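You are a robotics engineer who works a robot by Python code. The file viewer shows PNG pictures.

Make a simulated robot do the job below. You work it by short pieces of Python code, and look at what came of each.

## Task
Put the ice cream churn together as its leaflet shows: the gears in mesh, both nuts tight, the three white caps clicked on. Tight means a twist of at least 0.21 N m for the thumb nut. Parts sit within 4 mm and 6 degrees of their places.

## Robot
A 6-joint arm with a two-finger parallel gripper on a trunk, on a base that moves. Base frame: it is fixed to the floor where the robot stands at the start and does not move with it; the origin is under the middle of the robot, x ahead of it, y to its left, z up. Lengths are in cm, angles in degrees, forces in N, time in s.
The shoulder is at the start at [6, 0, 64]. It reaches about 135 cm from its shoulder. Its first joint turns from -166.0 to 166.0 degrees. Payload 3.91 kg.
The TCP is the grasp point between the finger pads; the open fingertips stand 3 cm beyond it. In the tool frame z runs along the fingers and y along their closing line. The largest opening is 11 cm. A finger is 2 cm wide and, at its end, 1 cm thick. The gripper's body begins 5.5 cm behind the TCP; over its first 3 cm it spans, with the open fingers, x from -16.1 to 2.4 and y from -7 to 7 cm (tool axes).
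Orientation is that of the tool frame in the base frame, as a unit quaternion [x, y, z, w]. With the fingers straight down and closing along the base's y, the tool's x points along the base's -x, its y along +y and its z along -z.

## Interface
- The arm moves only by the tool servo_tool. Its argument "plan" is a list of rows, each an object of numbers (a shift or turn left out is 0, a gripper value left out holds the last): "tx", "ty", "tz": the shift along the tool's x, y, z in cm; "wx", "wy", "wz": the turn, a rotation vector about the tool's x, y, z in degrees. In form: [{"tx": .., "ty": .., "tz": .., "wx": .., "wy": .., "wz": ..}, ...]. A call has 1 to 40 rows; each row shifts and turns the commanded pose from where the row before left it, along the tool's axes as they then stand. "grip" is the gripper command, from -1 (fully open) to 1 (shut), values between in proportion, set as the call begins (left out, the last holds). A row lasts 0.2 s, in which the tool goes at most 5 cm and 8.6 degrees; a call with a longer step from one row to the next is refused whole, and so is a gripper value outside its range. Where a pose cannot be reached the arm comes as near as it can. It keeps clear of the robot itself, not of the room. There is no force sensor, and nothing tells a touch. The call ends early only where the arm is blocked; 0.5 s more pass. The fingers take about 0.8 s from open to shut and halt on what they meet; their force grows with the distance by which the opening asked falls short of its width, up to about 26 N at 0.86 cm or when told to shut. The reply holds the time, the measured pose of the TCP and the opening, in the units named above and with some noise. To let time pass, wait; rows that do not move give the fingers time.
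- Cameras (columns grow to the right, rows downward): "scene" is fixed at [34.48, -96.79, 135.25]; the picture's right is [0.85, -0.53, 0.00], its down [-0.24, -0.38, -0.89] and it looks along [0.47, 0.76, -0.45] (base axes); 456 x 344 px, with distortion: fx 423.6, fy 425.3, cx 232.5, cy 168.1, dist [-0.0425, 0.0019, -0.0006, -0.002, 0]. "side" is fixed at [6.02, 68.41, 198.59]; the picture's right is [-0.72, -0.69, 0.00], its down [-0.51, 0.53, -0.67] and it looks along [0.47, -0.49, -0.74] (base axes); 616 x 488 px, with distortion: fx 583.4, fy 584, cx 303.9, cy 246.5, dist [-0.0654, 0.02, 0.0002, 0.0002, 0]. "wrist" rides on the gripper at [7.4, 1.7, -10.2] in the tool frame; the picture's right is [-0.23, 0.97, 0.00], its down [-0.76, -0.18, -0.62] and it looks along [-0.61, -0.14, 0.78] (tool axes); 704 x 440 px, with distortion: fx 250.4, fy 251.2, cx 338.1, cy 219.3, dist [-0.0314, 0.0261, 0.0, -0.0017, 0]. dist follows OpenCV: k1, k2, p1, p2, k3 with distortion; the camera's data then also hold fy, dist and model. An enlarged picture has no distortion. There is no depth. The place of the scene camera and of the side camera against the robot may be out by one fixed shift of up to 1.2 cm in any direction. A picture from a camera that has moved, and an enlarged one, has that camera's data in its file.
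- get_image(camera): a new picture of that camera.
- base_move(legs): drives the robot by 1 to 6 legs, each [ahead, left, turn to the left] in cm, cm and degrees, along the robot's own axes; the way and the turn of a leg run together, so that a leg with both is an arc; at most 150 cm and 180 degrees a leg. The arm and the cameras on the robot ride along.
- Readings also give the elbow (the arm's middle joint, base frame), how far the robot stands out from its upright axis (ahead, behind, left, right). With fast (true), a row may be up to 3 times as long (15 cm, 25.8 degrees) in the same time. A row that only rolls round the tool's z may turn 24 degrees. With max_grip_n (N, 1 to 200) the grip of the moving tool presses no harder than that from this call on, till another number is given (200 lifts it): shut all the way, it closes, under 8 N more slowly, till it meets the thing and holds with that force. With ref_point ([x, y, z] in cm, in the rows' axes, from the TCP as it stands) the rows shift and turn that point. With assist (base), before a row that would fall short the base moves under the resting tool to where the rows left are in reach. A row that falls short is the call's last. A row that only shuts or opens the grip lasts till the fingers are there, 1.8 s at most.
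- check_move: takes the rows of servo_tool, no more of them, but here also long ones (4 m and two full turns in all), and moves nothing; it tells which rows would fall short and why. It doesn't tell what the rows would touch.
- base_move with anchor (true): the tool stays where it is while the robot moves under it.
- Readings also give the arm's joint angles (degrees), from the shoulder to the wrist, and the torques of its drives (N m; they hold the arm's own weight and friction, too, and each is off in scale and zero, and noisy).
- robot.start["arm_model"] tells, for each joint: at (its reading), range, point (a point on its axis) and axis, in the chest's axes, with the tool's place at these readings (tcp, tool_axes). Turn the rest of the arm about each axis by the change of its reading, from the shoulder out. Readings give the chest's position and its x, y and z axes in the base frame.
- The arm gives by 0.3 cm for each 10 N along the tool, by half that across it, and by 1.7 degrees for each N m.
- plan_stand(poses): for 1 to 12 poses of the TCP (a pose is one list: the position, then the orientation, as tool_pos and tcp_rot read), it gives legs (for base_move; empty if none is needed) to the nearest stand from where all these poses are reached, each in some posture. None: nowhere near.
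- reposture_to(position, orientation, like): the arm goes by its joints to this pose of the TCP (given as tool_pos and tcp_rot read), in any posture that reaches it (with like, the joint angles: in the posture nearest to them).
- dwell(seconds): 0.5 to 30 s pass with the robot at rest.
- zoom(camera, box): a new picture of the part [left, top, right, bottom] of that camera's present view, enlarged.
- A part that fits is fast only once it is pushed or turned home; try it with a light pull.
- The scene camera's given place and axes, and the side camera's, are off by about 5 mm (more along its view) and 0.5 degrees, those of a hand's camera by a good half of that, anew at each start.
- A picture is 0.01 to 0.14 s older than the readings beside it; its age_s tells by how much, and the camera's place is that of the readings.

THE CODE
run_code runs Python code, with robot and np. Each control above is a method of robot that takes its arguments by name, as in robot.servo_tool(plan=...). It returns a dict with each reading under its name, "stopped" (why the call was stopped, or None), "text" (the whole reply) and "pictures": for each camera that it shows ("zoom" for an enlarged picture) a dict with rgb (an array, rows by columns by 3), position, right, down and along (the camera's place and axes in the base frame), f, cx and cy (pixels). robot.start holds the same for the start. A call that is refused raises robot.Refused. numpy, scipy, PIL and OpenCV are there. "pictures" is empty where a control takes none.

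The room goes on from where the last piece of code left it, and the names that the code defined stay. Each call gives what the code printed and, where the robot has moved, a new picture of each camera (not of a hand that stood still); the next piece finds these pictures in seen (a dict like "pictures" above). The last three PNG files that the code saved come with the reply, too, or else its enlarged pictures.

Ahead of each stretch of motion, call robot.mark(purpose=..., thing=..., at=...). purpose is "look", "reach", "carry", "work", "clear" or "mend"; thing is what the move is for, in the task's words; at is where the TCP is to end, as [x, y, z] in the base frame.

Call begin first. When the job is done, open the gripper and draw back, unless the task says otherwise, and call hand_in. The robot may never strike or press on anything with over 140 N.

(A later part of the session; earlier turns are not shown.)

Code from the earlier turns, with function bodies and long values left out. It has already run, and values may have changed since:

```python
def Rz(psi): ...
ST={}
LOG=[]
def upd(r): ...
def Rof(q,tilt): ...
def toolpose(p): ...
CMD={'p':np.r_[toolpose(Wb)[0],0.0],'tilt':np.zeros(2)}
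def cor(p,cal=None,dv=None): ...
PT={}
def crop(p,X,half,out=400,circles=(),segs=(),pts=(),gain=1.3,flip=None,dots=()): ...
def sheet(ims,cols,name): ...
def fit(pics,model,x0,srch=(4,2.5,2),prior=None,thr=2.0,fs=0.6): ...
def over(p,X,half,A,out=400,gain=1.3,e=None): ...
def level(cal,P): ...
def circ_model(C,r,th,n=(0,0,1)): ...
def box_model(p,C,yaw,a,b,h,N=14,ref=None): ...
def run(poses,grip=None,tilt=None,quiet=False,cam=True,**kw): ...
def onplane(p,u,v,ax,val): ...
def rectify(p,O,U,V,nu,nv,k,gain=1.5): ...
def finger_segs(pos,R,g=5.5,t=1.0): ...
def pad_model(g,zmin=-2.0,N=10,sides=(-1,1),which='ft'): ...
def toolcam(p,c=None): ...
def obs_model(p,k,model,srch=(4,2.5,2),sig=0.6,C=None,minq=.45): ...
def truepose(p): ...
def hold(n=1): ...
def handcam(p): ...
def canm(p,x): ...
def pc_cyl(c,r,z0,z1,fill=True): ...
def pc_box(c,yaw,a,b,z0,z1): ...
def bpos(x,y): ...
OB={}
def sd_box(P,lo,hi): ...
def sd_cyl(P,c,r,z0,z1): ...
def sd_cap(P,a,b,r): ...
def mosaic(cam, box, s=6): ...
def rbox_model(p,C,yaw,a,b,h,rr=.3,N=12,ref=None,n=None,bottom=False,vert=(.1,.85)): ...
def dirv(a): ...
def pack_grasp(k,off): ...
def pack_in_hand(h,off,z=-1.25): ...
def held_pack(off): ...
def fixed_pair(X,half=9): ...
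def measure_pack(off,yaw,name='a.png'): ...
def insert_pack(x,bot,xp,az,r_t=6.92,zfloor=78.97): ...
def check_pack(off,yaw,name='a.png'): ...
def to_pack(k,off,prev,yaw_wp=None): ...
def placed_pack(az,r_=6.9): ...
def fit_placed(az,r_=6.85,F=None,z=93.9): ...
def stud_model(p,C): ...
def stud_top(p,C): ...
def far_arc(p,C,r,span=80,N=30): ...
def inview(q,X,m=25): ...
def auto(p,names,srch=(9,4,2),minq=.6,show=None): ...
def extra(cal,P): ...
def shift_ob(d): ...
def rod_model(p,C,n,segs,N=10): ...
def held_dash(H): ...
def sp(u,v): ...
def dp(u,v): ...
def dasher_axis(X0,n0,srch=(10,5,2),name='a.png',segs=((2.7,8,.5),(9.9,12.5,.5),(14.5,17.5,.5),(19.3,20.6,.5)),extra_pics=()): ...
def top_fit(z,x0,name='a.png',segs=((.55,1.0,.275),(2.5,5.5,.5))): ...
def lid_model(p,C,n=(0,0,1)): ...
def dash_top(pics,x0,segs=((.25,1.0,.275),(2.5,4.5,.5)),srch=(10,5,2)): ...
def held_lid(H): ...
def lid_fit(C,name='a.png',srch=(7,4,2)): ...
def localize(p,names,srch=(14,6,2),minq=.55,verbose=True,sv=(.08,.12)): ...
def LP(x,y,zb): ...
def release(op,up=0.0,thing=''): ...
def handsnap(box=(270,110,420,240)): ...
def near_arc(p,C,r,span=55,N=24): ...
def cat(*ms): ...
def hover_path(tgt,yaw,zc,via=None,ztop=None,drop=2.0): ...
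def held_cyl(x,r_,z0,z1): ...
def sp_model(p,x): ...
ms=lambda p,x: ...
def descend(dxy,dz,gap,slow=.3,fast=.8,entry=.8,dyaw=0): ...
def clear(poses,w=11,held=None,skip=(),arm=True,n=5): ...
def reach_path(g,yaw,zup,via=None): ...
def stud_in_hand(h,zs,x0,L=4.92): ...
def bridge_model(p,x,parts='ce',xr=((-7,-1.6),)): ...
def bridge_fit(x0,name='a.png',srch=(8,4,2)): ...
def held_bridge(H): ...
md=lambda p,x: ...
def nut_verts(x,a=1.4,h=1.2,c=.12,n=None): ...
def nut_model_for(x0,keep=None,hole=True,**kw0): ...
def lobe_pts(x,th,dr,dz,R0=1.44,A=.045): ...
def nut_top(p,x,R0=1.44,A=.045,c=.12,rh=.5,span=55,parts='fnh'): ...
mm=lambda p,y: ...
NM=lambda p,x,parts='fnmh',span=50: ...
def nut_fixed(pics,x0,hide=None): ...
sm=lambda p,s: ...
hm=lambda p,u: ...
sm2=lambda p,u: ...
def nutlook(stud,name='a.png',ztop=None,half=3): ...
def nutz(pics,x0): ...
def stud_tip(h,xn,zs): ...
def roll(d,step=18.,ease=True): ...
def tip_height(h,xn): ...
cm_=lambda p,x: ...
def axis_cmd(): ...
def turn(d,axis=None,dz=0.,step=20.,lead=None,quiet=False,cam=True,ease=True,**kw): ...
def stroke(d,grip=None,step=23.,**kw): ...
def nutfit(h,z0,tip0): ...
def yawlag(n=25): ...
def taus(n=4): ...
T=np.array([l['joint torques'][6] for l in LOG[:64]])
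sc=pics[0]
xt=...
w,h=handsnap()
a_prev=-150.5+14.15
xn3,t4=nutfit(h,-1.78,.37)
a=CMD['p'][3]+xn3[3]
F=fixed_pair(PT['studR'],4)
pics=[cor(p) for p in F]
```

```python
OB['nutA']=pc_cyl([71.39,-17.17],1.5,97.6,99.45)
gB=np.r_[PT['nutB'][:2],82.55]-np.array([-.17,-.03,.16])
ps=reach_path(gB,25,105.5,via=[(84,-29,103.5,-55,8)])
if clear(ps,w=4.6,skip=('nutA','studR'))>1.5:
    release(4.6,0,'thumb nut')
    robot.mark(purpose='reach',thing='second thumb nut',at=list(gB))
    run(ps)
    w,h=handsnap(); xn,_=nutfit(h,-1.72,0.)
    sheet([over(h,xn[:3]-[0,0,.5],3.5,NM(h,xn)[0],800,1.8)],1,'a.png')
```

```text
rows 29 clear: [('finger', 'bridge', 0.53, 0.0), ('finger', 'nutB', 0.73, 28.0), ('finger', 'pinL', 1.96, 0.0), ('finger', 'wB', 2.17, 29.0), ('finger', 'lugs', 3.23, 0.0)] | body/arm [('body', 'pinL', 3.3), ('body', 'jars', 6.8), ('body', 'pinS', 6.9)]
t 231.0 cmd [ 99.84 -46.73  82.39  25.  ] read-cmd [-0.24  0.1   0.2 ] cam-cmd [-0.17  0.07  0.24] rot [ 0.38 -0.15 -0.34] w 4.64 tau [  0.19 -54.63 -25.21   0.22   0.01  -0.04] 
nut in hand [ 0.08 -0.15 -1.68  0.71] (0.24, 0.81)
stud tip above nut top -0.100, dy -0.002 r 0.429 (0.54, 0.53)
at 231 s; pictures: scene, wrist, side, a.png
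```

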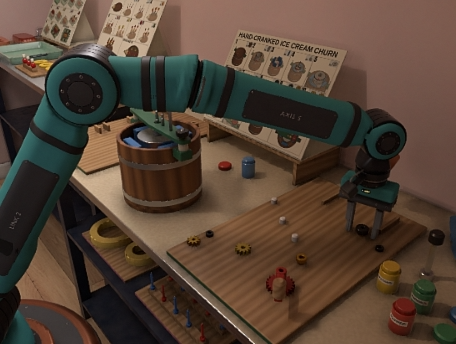

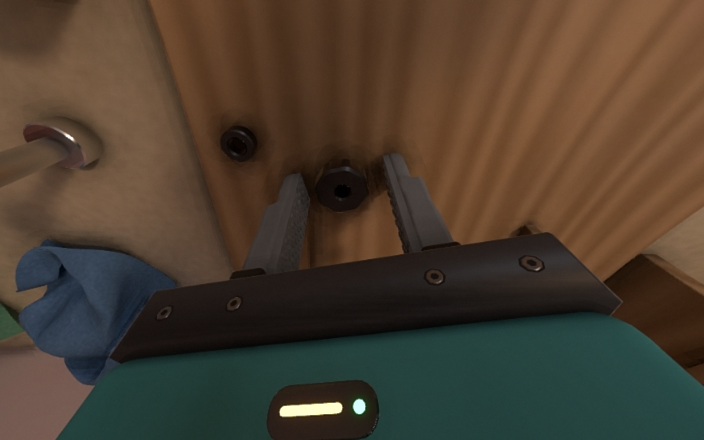

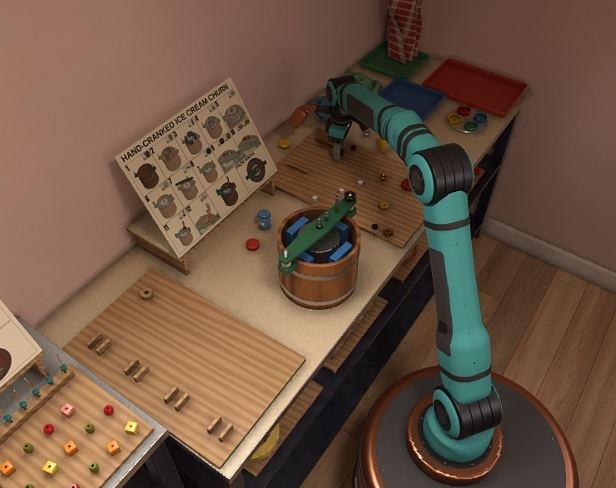

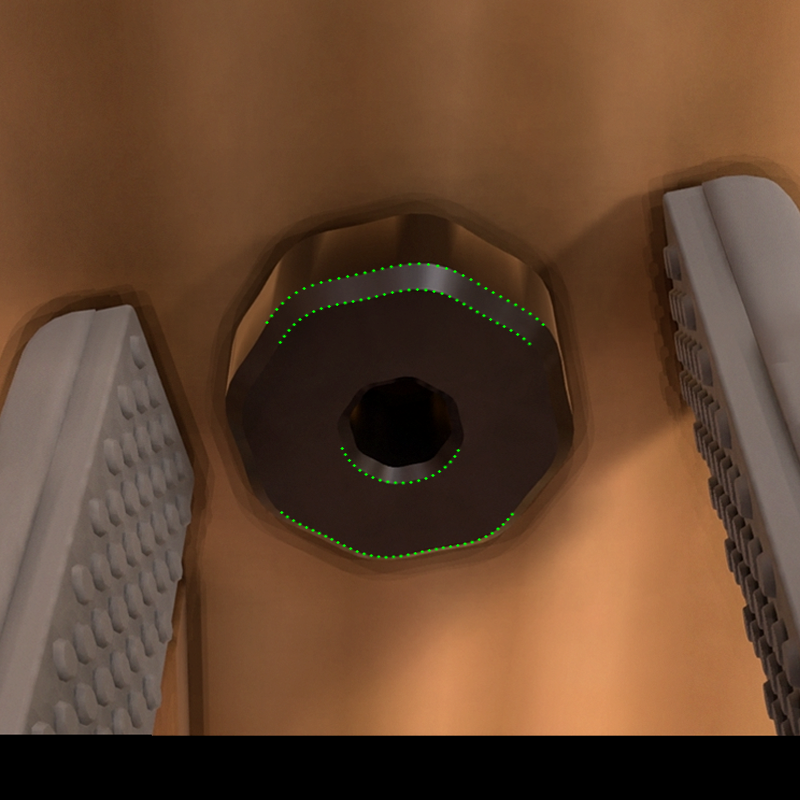

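```python
run(hold(),grip=0)
w,h=handsnap(); xn=fit([h],NM,np.r_[xn[0],-.02,xn[2],0],srch=(8,4,2),thr=1.0,prior=lambda y:np.array([(y[2]+1.7)/.03])); print('nut in hand',xn,fit.q); ST['xn']=xn
DH=np.array([-.15+xn[0],0.])
AXL=PT['studL'][:2]+np.array([.14,-.1])
tg=AXL-Rz(186).apply([DH[0],DH[1],0])[:2]
ps=hover_path(tg,186,103.45,via=[(88,-24,106.5,95,8)])
if clear(ps,w=2.9,held=held_cyl([0,0],1.5,-3.55,-1.7),skip=('nutB',))>2:
    robot.mark(purpose='carry',thing='second thumb nut',at=[tg[0],tg[1],101.2])
    run(ps)
    xn,pics,h=nutlook('studL',half=4)
```

```text
t 231.8 cmd [ 99.84 -46.73  82.39  25.  ] read-cmd [-0.27 -0.03  0.14] cam-cmd [-0.13  0.03  0.14] rot [ 0.47 -0.07 -0.32] w 2.88 tau [ -0.48 -55.06 -25.07   0.18  -0.1    0.08] 
nut in hand [ 0.09 -0.02 -1.71  0.81] (0.22, 0.84)
rows 29 clear: [('held', 'studL', 0.29, 29.0), ('finger', 'studL', 1.24, 29.0), ('held', 'bridge', 2.54, 29.0), ('finger', 'wB', 2.68, 0.0), ('finger', 'bridge', 3.09, 29.0)] | body/arm [('body', 'leaflet', 6.7), ('body', 'jars', 6.8), ('body', 'pinL', 8.3)]
t 238.9 cmd [ 69.93   7.06 103.45 186.  ] read-cmd [-0.19  0.14  0.3 ] cam-cmd [-0.07  0.03  0.26] rot [ 0.15  0.27 -0.44] w 2.88 tau [  0.24 -16.23 -24.46   0.06   0.1   -0.05] 
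nut in hand [ 0.08 -0.02 -1.7   0.84] (0.21, 0.84)
at 239 s; pictures: scene, wrist, side, a.png
```

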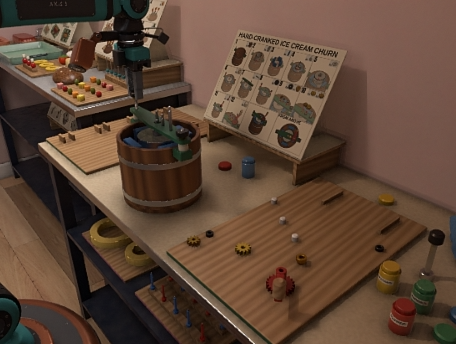

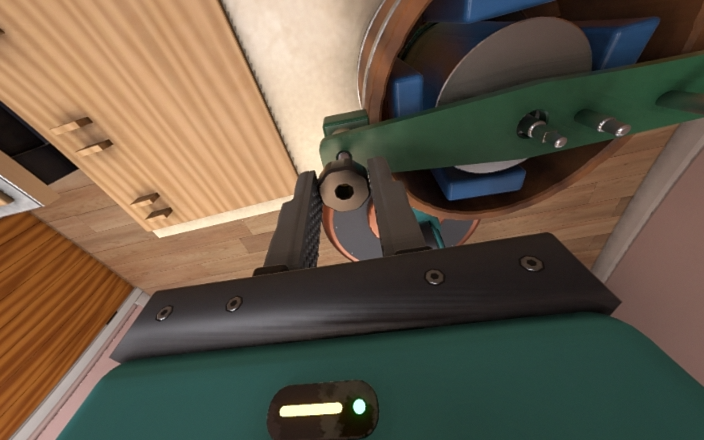

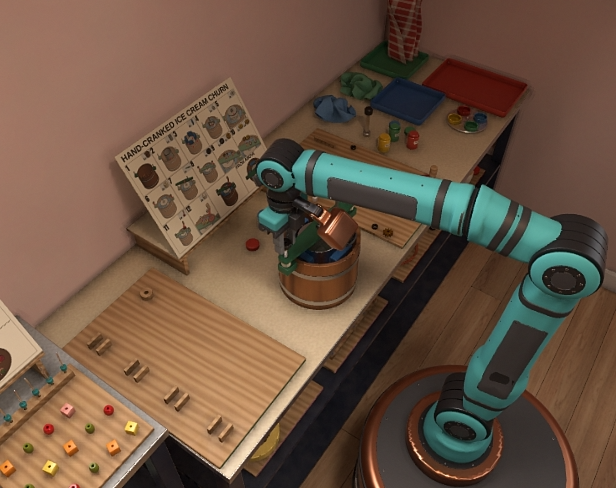

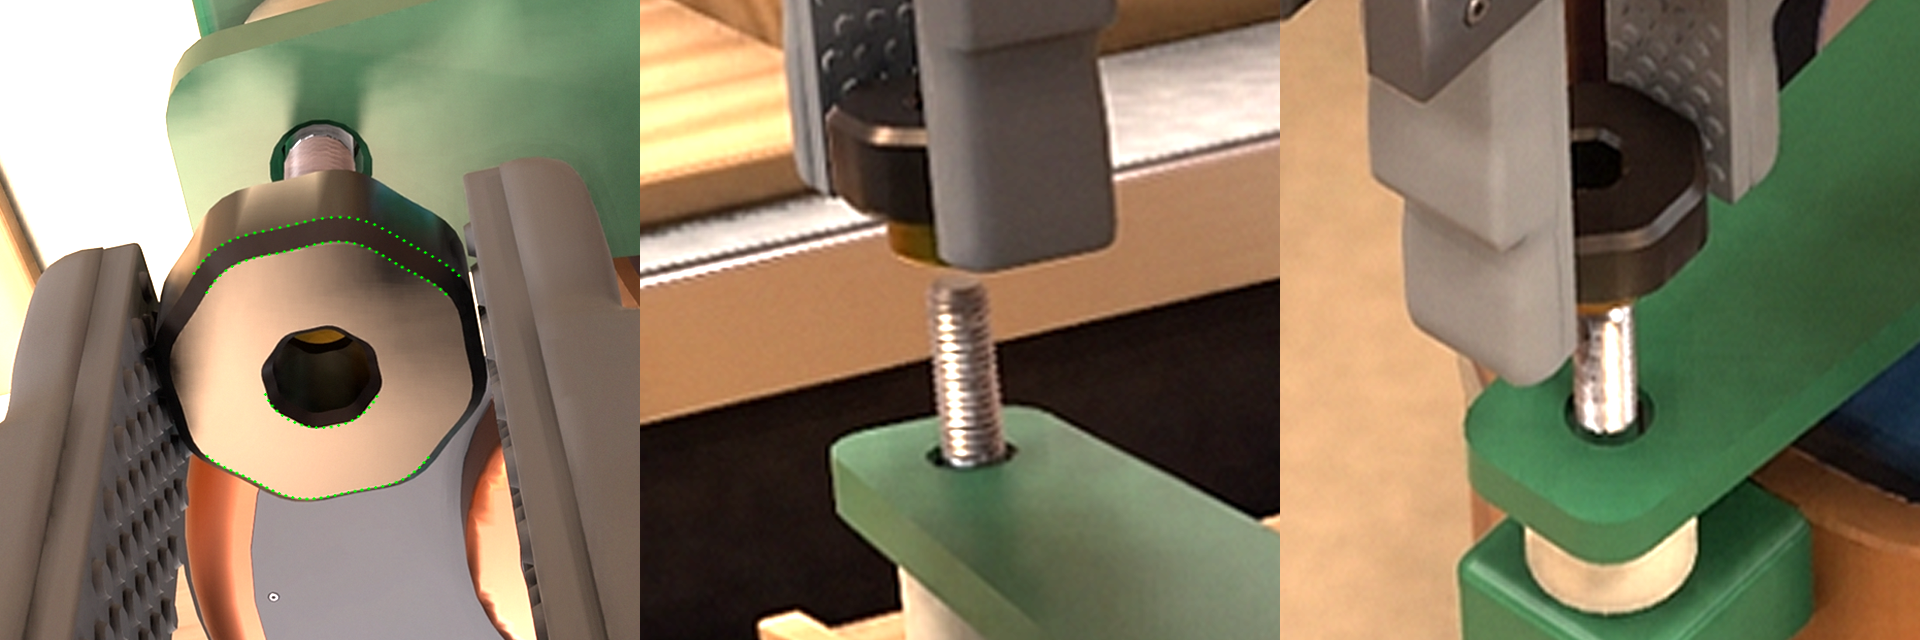

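```python
def nut_fixed2(pics,x0):
    def m(p,x):
        v=np.array(p['position'])-x[:3]; a0=np.round(np.arctan2(v[1],v[0]),1); ms=[]
        sg=-1 if p['cam']=='scene' else 1
        def arc(th,dr,dz): P=lobe_pts(x,th,dr,dz,1.47,.03); ms.append((P,lobe_pts(x,th+1e-3,dr,dz,1.47,.03),(P-x[:3])*[1,1,0]))
        th=a0+sg*np.radians(np.linspace(12,70,20)); arc(th,-.15,0); arc(th,0,-.15)
        th=a0+sg*np.pi/2+np.radians(np.linspace(-25,25,51)); P=lobe_pts(x,th,0,-.6,1.47,.03); t=np.array([-np.sin(a0),np.cos(a0),0])*sg
        q=P[np.argmax(P@t)]; Q=q+np.outer(np.linspace(-.3,.3,8),[0,0,1]); ms.append((Q,Q+[0,0,1e-3],np.tile(t,(8,1))))
        if p['cam']=='side': arc(a0+np.radians(np.linspace(110,180,20)),-.15,0)
        else: ms.append(circ_model(x[:3]-[0,0,1.8],.88,a0-np.radians(np.linspace(20,70,10))))
        return cat(*ms)
    x=fit(pics,m,x0,srch=(6,3,2),thr=1.0,prior=lambda y:np.array([(y[3]-x0[3])/.3])); return x,m
x,m=nut_fixed2(pics,np.r_[69.85,7.16,102.05,186.5]); print('nut',x,fit.q)
sm=lambda p,s:rod_model(p,np.r_[s,99.8],[0,0],[(.6,2.0,.39)],14)
s=fit(pics,sm,PT['studL'][:2],srch=(5,3,2),thr=1.0); print('stud',s,fit.q)
ims=[over(p,PT['studL']+[0,0,.7],3,np.vstack([m(p,x)[0],sm(p,s)[0]]),640,2.0) for p in pics]
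zb=97.56-(x[2]-xn[2])
hm=lambda p,u:near_arc(p,np.r_[u,zb],.56,85,30)
u=fit([h],hm,[0.1,0],srch=(8,4,2),thr=1.0); print('bridge hole in hand',u,fit.q,zb)
sm2=lambda p,u:rod_model(p,np.r_[u,zb+2.24],[0,0],[(1.85,2.3,.39)],10)
u2=fit([h],sm2,u,srch=(6,3,2),thr=1.0,prior=lambda y:np.array([(y[0]-u[0])/.05])); print('stud in hand',u2,fit.q)
ims.append(over(h,np.r_[0,0,zb],1.5,np.vstack([hm(h,u)[0],sm2(h,u2)[0]]),640,1.2))
sheet(ims,3,'a.png')
print('nut->stud base',s-x[:2],' hand->',Rz(186).apply(np.r_[u2-xn[:2],0])[:2])
```

```text
nut [ 70.     7.13 102.14 186.49] (0.09, 0.85)
stud [69.85  7.19] (0.07, 0.54)
bridge hole in hand [ 0.21 -0.  ] (0.32, 0.87) -6.277217197015361
stud in hand [0.09 0.01] (0.12, 0.9)
nut->stud base [-0.15  0.06]  hand-> [-0.   -0.03]
at 239 s; pictures: a.png
```

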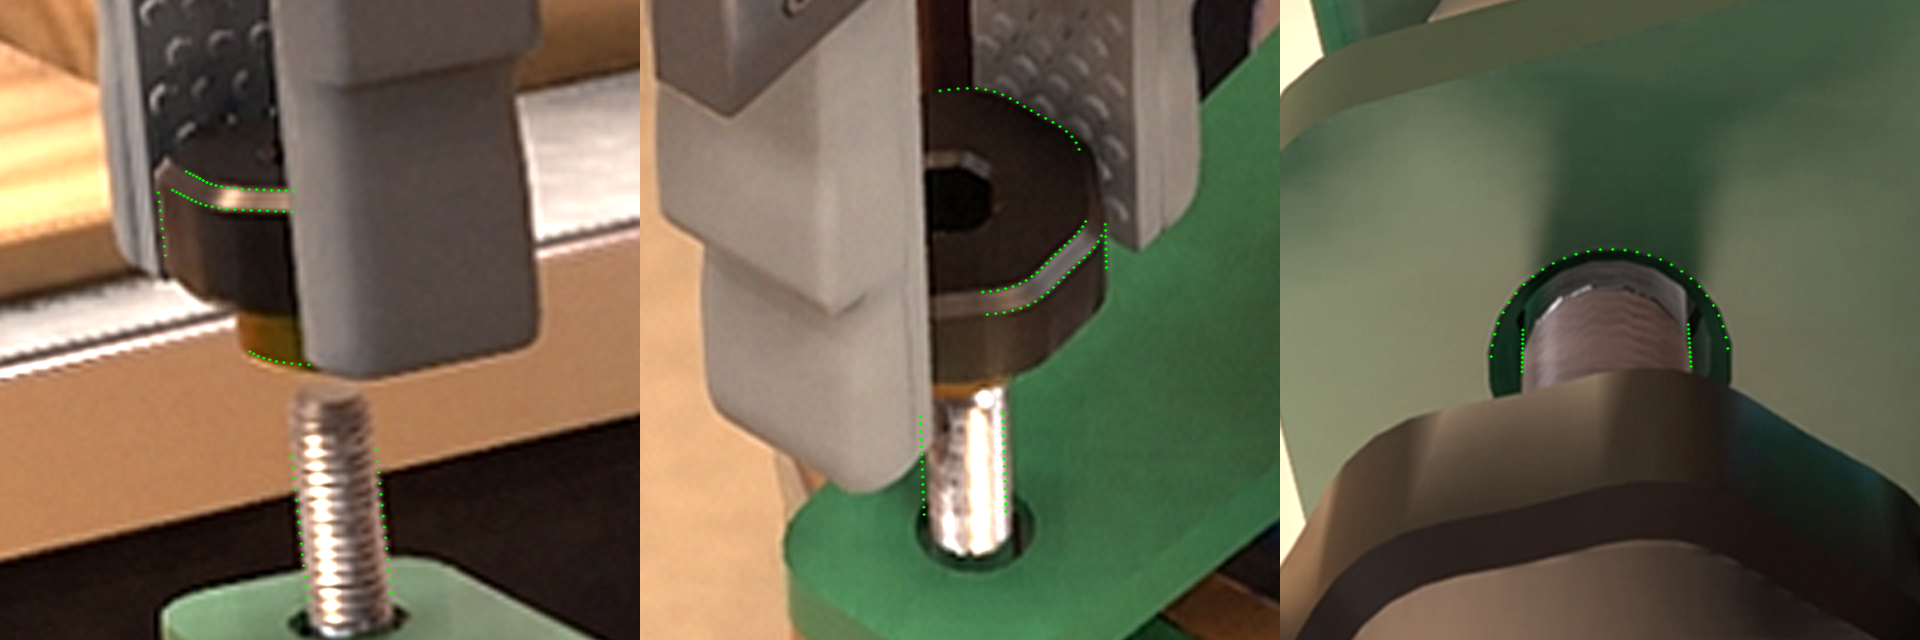

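```python
run(descend((-.14,-.025),-2.52,.54,slow=.25,fast=.5,entry=.5))
ST['tip']=0; xn,pics,h=nutlook('studL'); t0=tip_height(h,xn)
```

```text
t 241.0 cmd [ 69.79   7.03 100.93 186.  ] read-cmd [0.01 0.18 0.52] cam-cmd [-0.04  0.15  0.59] rot [ 0.2   0.23 -0.41] w 2.88 tau [  0.78 -12.02 -21.6   -0.4   -0.07   0.01] 
nut in hand [ 0.1  -0.03 -1.72  0.83] (0.21, 0.84)
stud tip above nut top -0.026, dy -0.002 r 0.301 (0.12, 0.97)
at 241 s; pictures: scene, wrist, side, a.png
```

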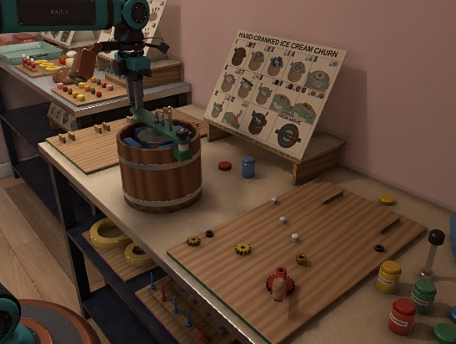

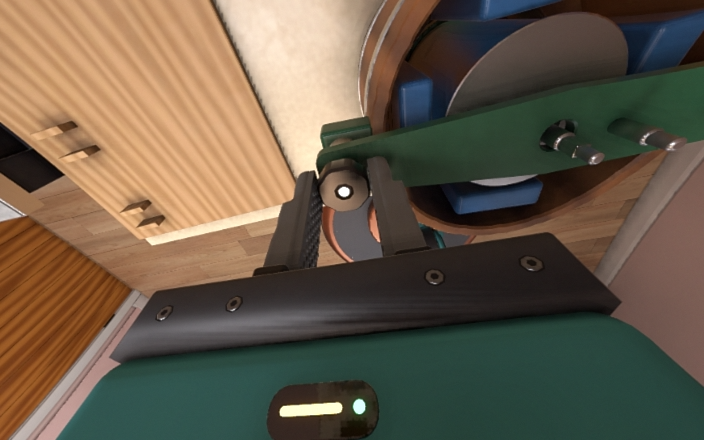

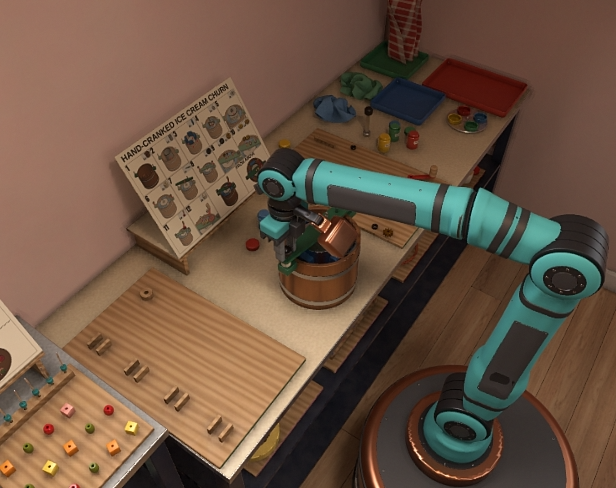

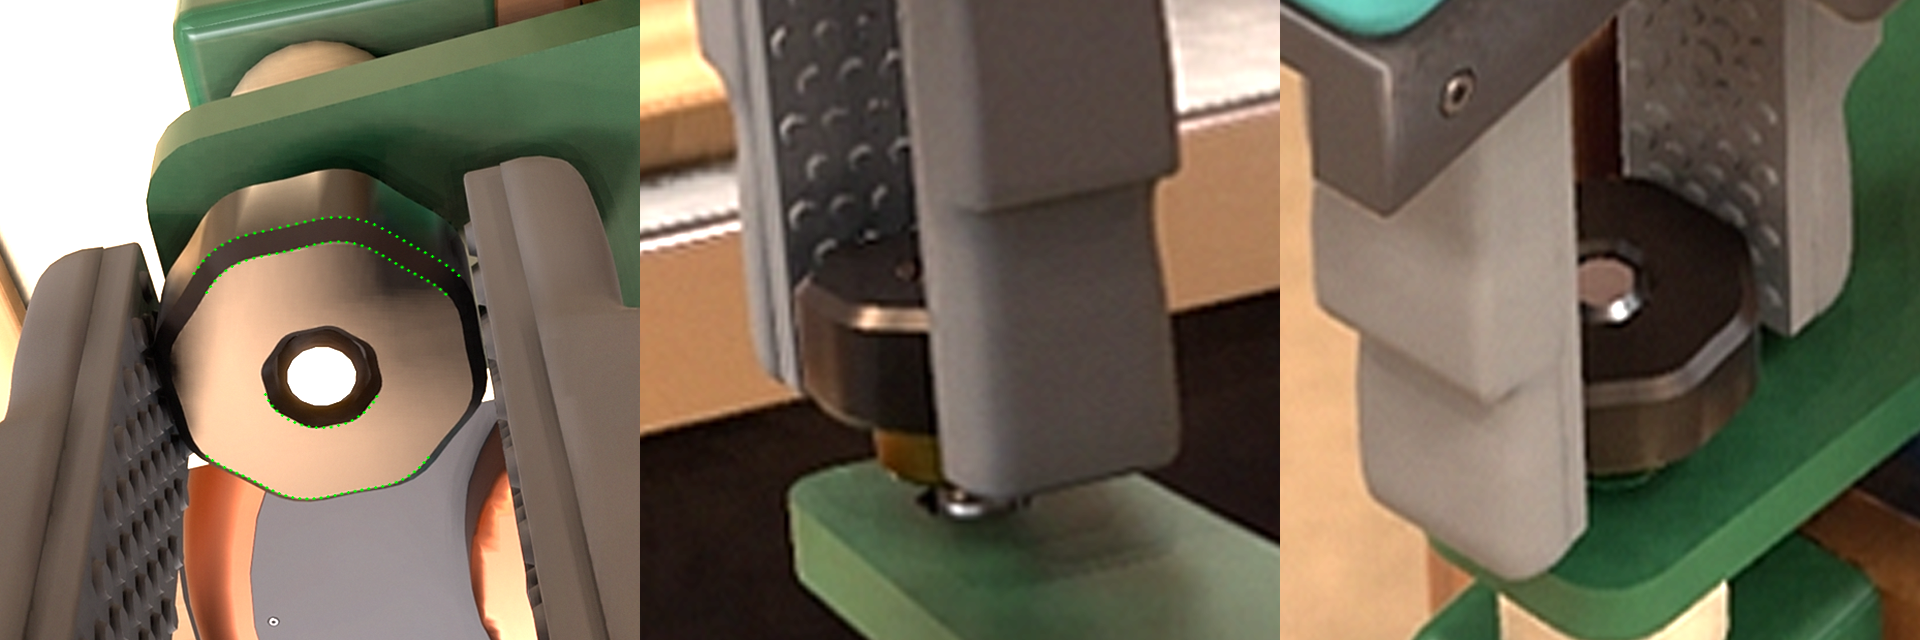

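```python
DH=np.array([-.05,0.])
robot.mark(purpose='work',thing='second thumb nut',at=[69.85,7.16,101.1])
stroke(-335)
w,h=handsnap(); xn,t1=nutfit(h,-1.72,.09)
if .06<t1<.12 and abs(xn[3])<4:
    for k in range(2):
        stroke(315,grip=4.0)
        w,h=handsnap(); xn,t1=nutfit(h,-1.52-.11*k,t1)
        if abs(xn[3])>4 or np.abs(xn[:2]).max()>.25: print('off'); break
        DH=np.array([-.12+xn[0],0.])
        stroke(-315,grip=0)
        w,h=handsnap(); xn,t1=nutfit(h,-1.52-.11*k,t1+.11)
        if abs(xn[3])>4: print('slip'); break
xn,pics,h=nutlook('studL')
```

```text
t 244.8 rows 16 cmd [  69.79    7.01  100.93 -149.  ] read-cmd [-0.    0.1   0.48] cam-cmd [-0.08  0.13  0.31] rot [0.03 0.08 0.15] w 2.88 q6 167.9 tau [  1.39 -13.54 -24.16  -0.41  -0.04   0.09] 
nut in hand [ 0.07 -0.02 -1.66  0.87] (0.18, 0.76)
stud tip above nut top 0.091, dy -0.003 r 0.299 (0.14, 0.93)
t 248.8 rows 16 cmd [ 69.79   7.05 100.93 166.  ] read-cmd [0.01 0.02 0.43] cam-cmd [-0.09 -0.02  0.32] rot [ 0.39  0.07 -0.16] w 3.99 q6 -147.1 tau [ -0.55 -15.28 -24.99   0.09   0.31   0.08] 
nut in hand [ 0.07 -0.11 -1.47  0.78] (0.42, 0.65)
stud tip above nut top 0.066, dy 0.003 r 0.297 (0.13, 0.9)
t 253.3 rows 16 cmd [  69.79    7.01  100.93 -149.  ] read-cmd [-0.03  0.18  0.15] cam-cmd [-0.1   0.08  0.23] rot [-0.06 -0.15 -0.26] w 2.85 q6 168.3 tau [ -1.06 -18.31 -27.64   0.08   0.46   0.01] 
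nut in hand [ 0.11 -0.02 -1.56  0.93] (0.17, 0.75)
stud tip above nut top 0.199, dy -0.002 r 0.299 (0.1, 0.9)
t 257.7 rows 16 cmd [ 69.79   7.05 100.93 166.  ] read-cmd [0.04 0.15 0.38] cam-cmd [-0.17 -0.03  0.41] rot [ 0.42  0.01 -0.37] w 4.03 q6 -146.7 tau [ -0.69 -15.93 -24.86   0.09   0.15   0.06] 
nut in hand [ 0.03 -0.04 -1.66  0.93] (0.38, 0.69)
stud tip above nut top 0.174, dy 0.001 r 0.297 (0.14, 0.83)
t 261.7 rows 16 cmd [  69.8     6.98  100.93 -149.  ] read-cmd [-0.07  0.14  0.26] cam-cmd [-0.12  0.09  0.3 ] rot [-0.08  0.09 -0.04] w 2.89 q6 168.0 tau [  1.74 -15.69 -26.67  -0.51  -0.29   0.  ] 
nut in hand [-0.   -0.01 -1.58  1.48] (0.42, 0.59)
stud tip above nut top 0.272, dy -0.002 r 0.296 (0.13, 0.9)
nut in hand [-0.01 -0.01 -1.57  1.4 ] (0.39, 0.59)
at 262 s; pictures: scene, wrist, side, a.png
```

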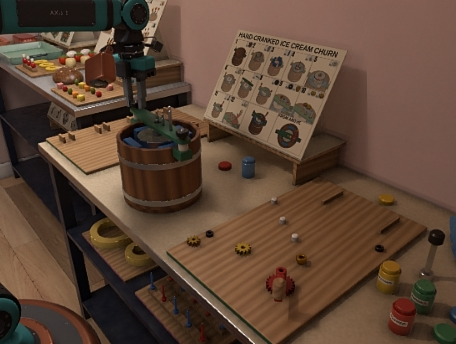

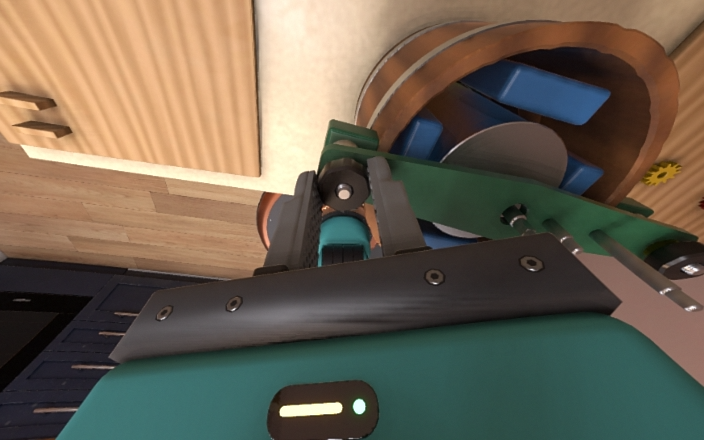

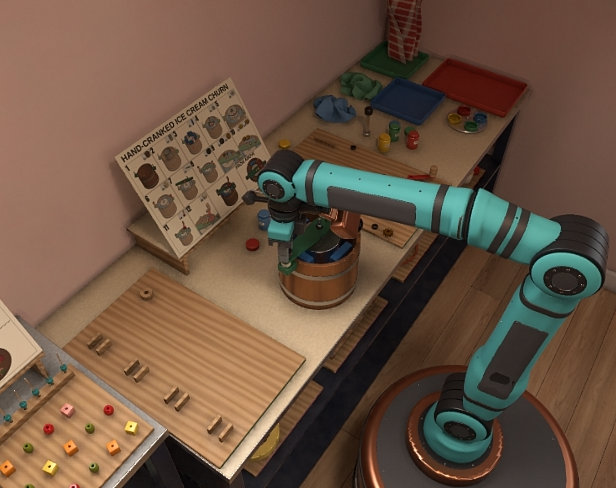

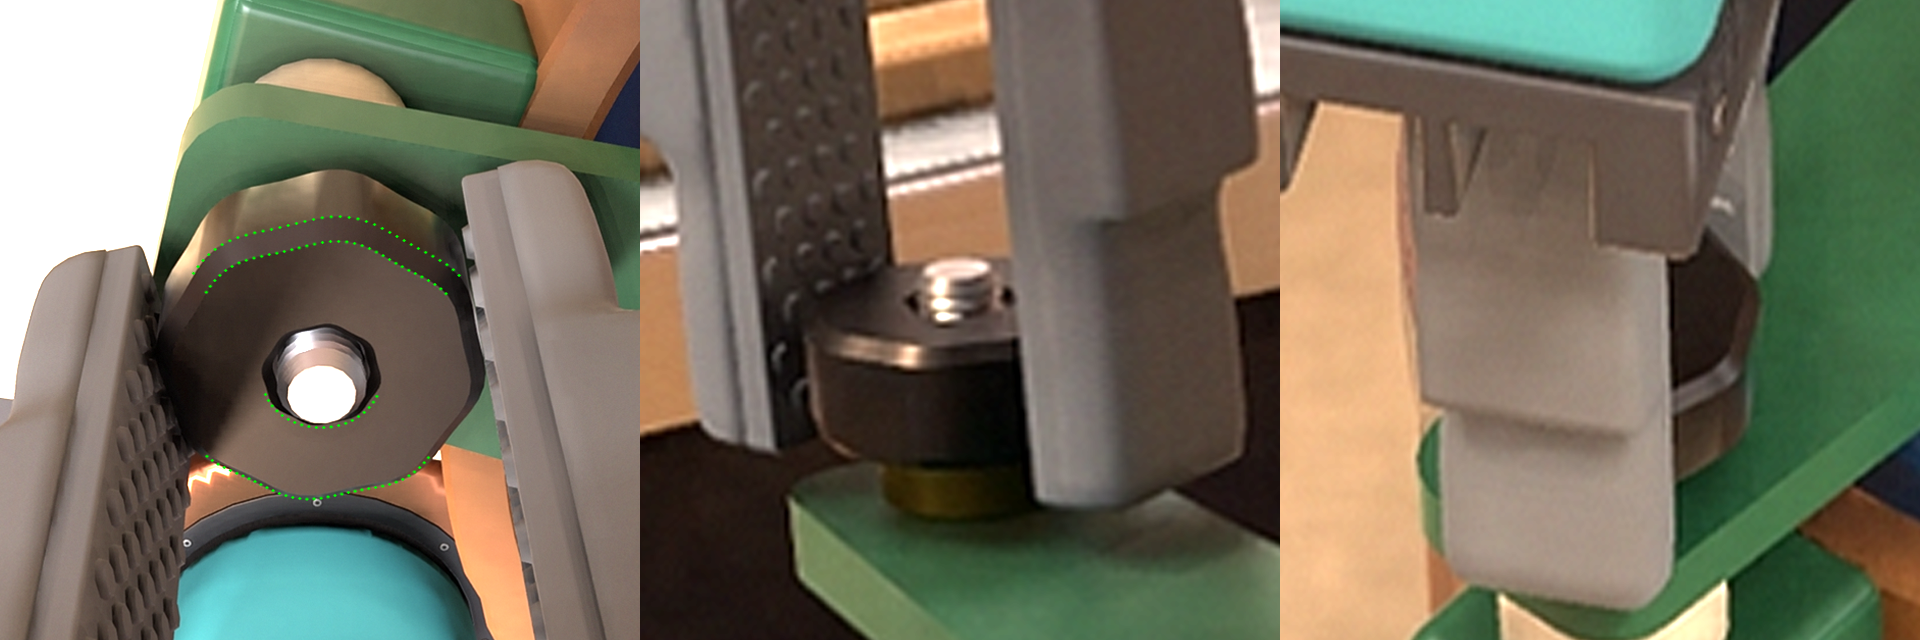

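```python
stroke(181,grip=4.0)
w,h=handsnap(); xn,t1=nutfit(h,-1.72,.3); a0=CMD['p'][3]+xn[3]
if abs(xn[3])<4 and np.abs(xn[:2]).max()<.25:
    stroke(-128,grip=0,step=18)
    w,h=handsnap(); xn,t1=nutfit(h,-1.75,.35)
xn,pics,h=nutlook('studL')
```

```text
t 264.5 rows 10 cmd [ 69.96   7.07 100.93  32.  ] read-cmd [-0.13  0.08  0.36] cam-cmd [-0.03 -0.03  0.31] rot [ 0.17 -0.16 -0.2 ] w 3.98 q6 -12.9 tau [  0.05 -15.98 -25.49   0.15  -0.22   0.04] 
nut in hand [-0.02  0.04 -1.71  0.57] (0.35, 0.62)
stud tip above nut top 0.283, dy -0.001 r 0.295 (0.12, 0.93)
t 267.3 rows 10 cmd [ 69.87   6.93 100.93 -96.  ] read-cmd [-0.07  0.2   0.32] cam-cmd [-0.18  0.13  0.27] rot [ 0.13 -0.07  0.01] w 2.89 q6 114.8 tau [  1.13 -14.67 -25.89  -0.38  -0.64   0.12] 
nut in hand [ 0.   -0.02 -1.8   1.51] (0.13, 0.84)
stud tip above nut top 0.352, dy -0.000 r 0.298 (0.15, 0.9)
nut in hand [ 0.   -0.02 -1.8   1.52] (0.14, 0.82)
at 267 s; pictures: scene, wrist, side, a.png
```

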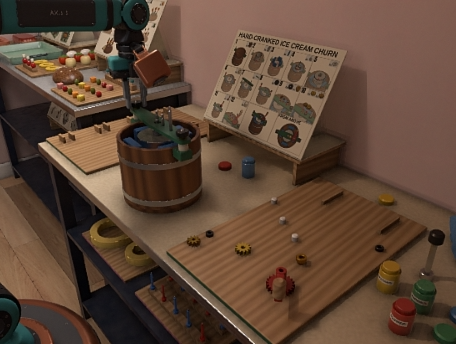

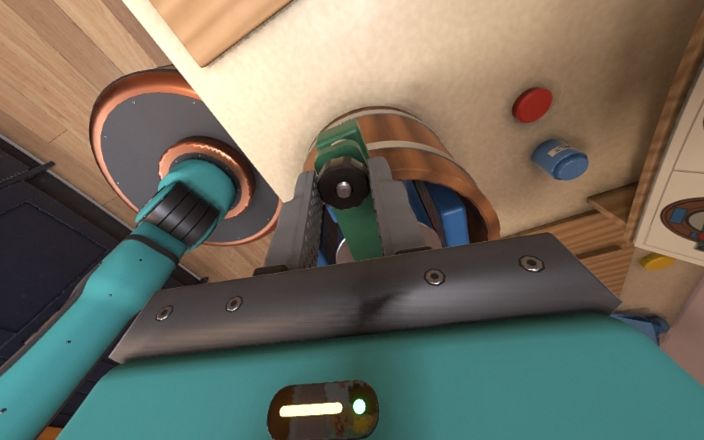

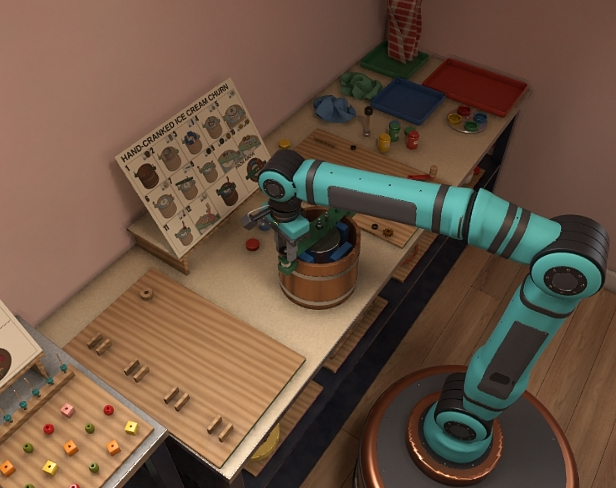

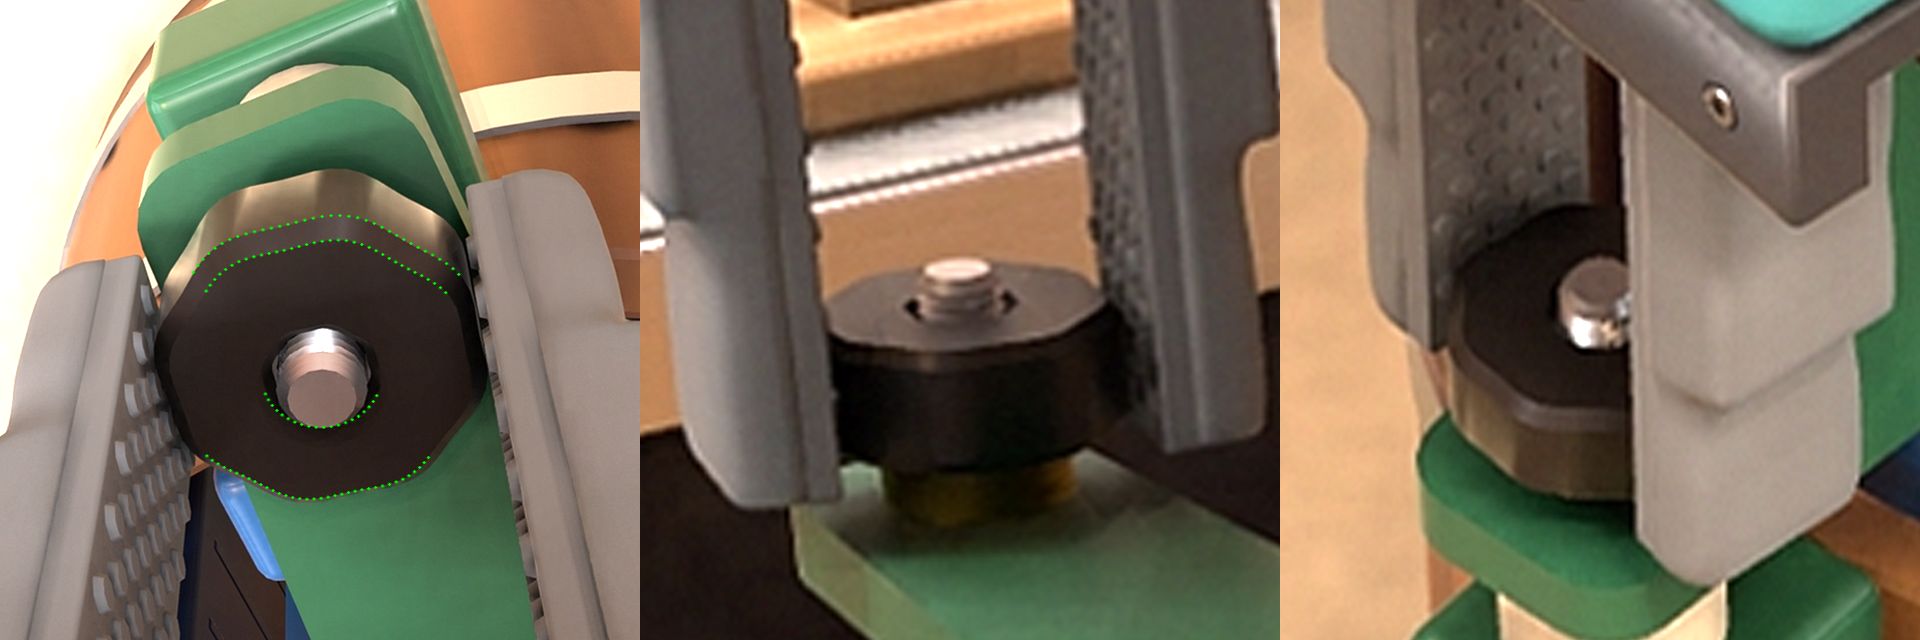

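```python
for k in range(3):
    a0=CMD['p'][3]+xn[3]; d=-14 if k==0 else -7
    turn(d,step=3.5,ease=False)
    w,h=handsnap(); xn,t1=nutfit(h,-1.8,.355); print('nut turned',(CMD['p'][3]+xn[3]-a0+22.5)%45-22.5)
    if ST['tau'][6]>.33 or xn[3]>4: break
print(taus(1))
xn,pics,h=nutlook('studL')
```

```text
t 268.4 cmd [  69.85    6.94  100.93 -110.  ] read-cmd [-0.07  0.19  0.34] cam-cmd [-0.18  0.05  0.42] rot [0.4  0.14 0.26] w 2.84 q6 128.4 tau [  0.96 -16.43 -26.4   -0.39  -0.54   0.22] 
nut in hand [-0.01 -0.03 -1.81 13.48] (0.19, 0.84)
stud tip above nut top 0.347, dy -0.002 r 0.299 (0.15, 0.97)
nut turned -2.042212581413324
268.9 [  0.12   0.05 128.5    2.84   0.53 -26.49]
[  0.12   0.05 128.5    2.84   0.53 -26.49]
nut in hand [-0.01 -0.02 -1.81 13.52] (0.2, 0.86)
at 269 s; pictures: scene, wrist, side, a.png
```

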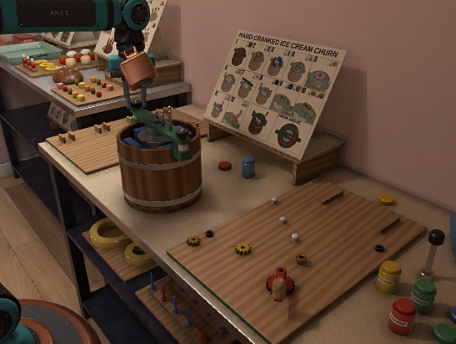

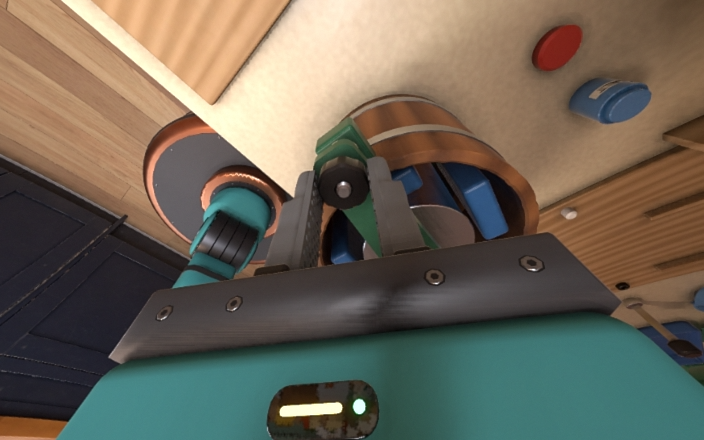

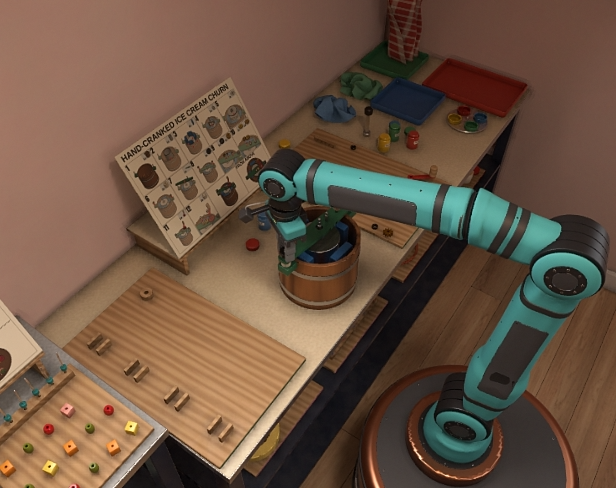

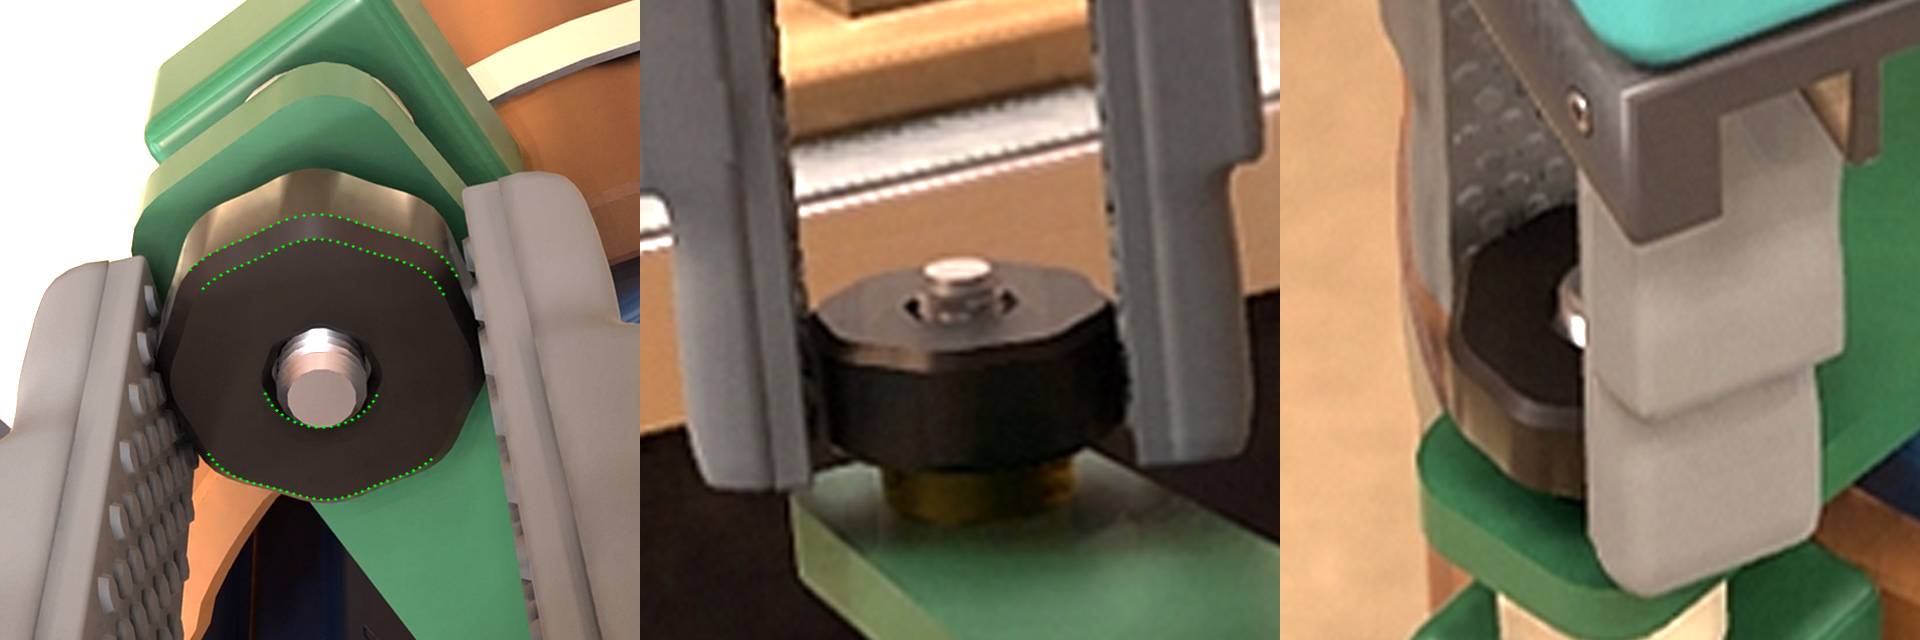

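```python
a0=CMD['p'][3]+xn[3]
turn(-35,step=7,ease=False)
w,h=handsnap(); xn,t1=nutfit(h,-1.8,.355); print('nut turned',(CMD['p'][3]+xn[3]-a0+22.5)%45-22.5)
print(taus(1))
xn,pics,h=nutlook('studL')
```

```text
t 270.4 cmd [  69.8     6.97  100.93 -145.  ] read-cmd [0.02 0.09 0.38] cam-cmd [-0.11  0.09  0.22] rot [0.21 0.   0.18] w 2.87 q6 163.7 tau [  1.4  -14.66 -25.68  -0.45  -0.28   0.08] 
nut in hand [-0.01 -0.02 -1.71 -9.21] (0.4, 0.58)
stud tip above nut top 0.321, dy 0.000 r 0.296 (0.1, 0.83)
nut turned -12.73450804663426
270.9 [  0.28   0.17 163.8    2.84   0.92 -25.11]
[  0.28   0.17 163.8    2.84   0.92 -25.11]
nut in hand [-0.01 -0.02 -1.71 -8.95] (0.38, 0.63)
at 271 s; pictures: scene, wrist, side, a.png
```

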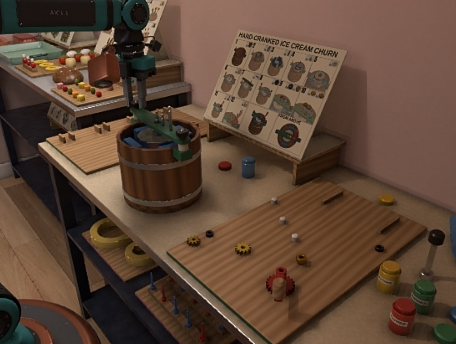

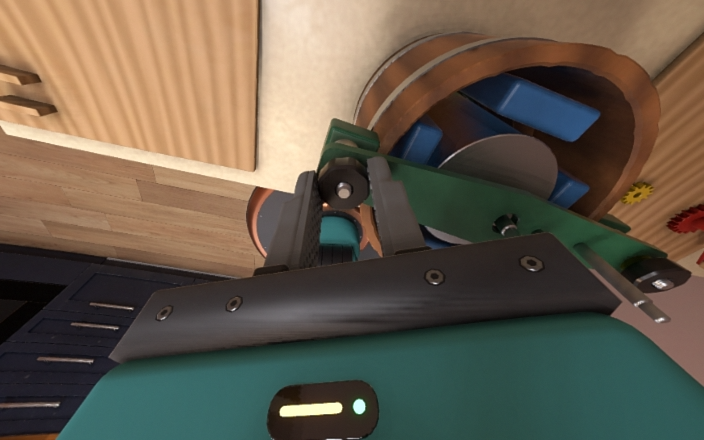

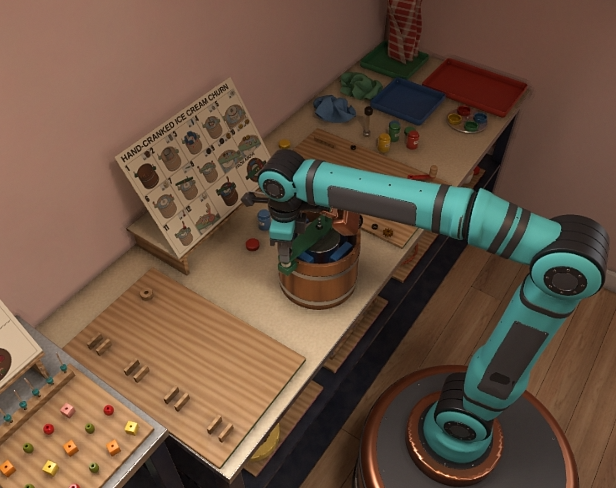

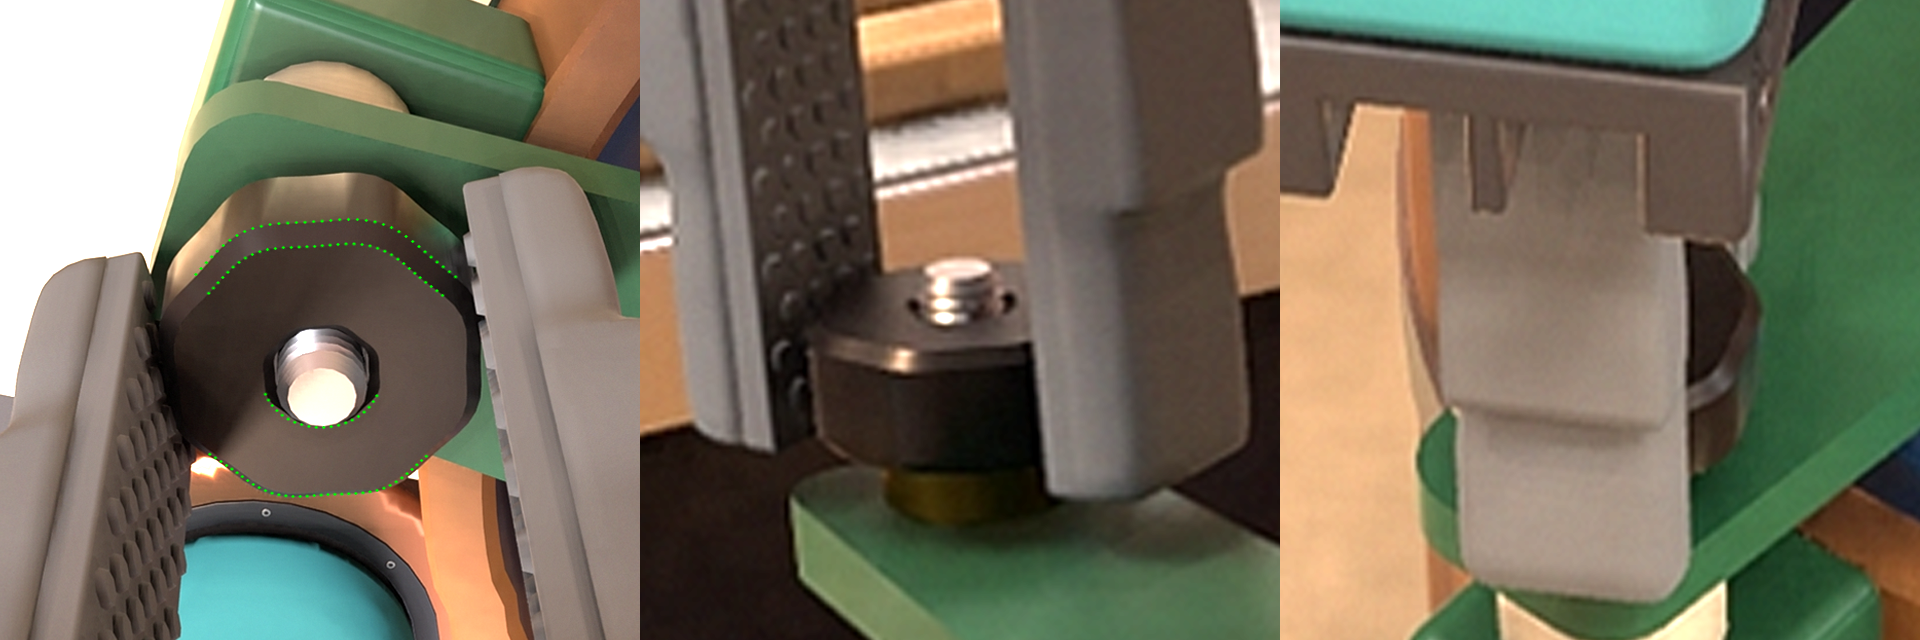

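```python
stroke(36,grip=3.7,step=20)
run(hold(),grip=0,cam=False)
a0=-145-9.1
turn(-4,step=2,ease=False)
w,h=handsnap(); xn,t1=nutfit(h,-1.8,.355); print('nut turned',(CMD['p'][3]+xn[3]-a0+22.5)%45-22.5)
print(taus(1))
xn,pics,h=nutlook('studL')
```

```text
t 272.5 rows 4 cmd [  69.85    6.94  100.93 -109.  ] read-cmd [0.01 0.08 0.26] cam-cmd [ 0.02 -0.05  0.22] rot [ 0.02  0.12 -0.17] w 3.65 q6 128.1 tau [ -0.1  -15.67 -25.1   -0.04   0.16   0.05] 
t 273.0 cmd [  69.85    6.94  100.93 -109.  ] read-cmd [-0.03  0.09  0.27] cam-cmd None rot None w 2.91 tau [  0.73 -15.11 -25.1   -0.3    0.34  -0.1 ] 
t 273.9 cmd [  69.84    6.94  100.93 -113.  ] read-cmd [-0.02  0.02  0.21] cam-cmd [-0.06  0.01  0.29] rot [0.38 0.22 0.21] w 2.91 q6 131.5 tau [  0.75 -15.69 -26.85  -0.3   -0.62   0.22] 
nut in hand [-0.07 -0.03 -1.78  3.93] (0.24, 0.8)
stud tip above nut top 0.351, dy -0.002 r 0.299 (0.12, 0.93)
nut turned 0.03351063034401136
274.4 [  0.25   0.16 131.6    2.91   0.64 -26.56]
[  0.25   0.16 131.6    2.91   0.64 -26.56]
nut in hand [-0.07 -0.03 -1.79  4.07] (0.26, 0.77)
at 274 s; pictures: scene, wrist, side, a.png
```

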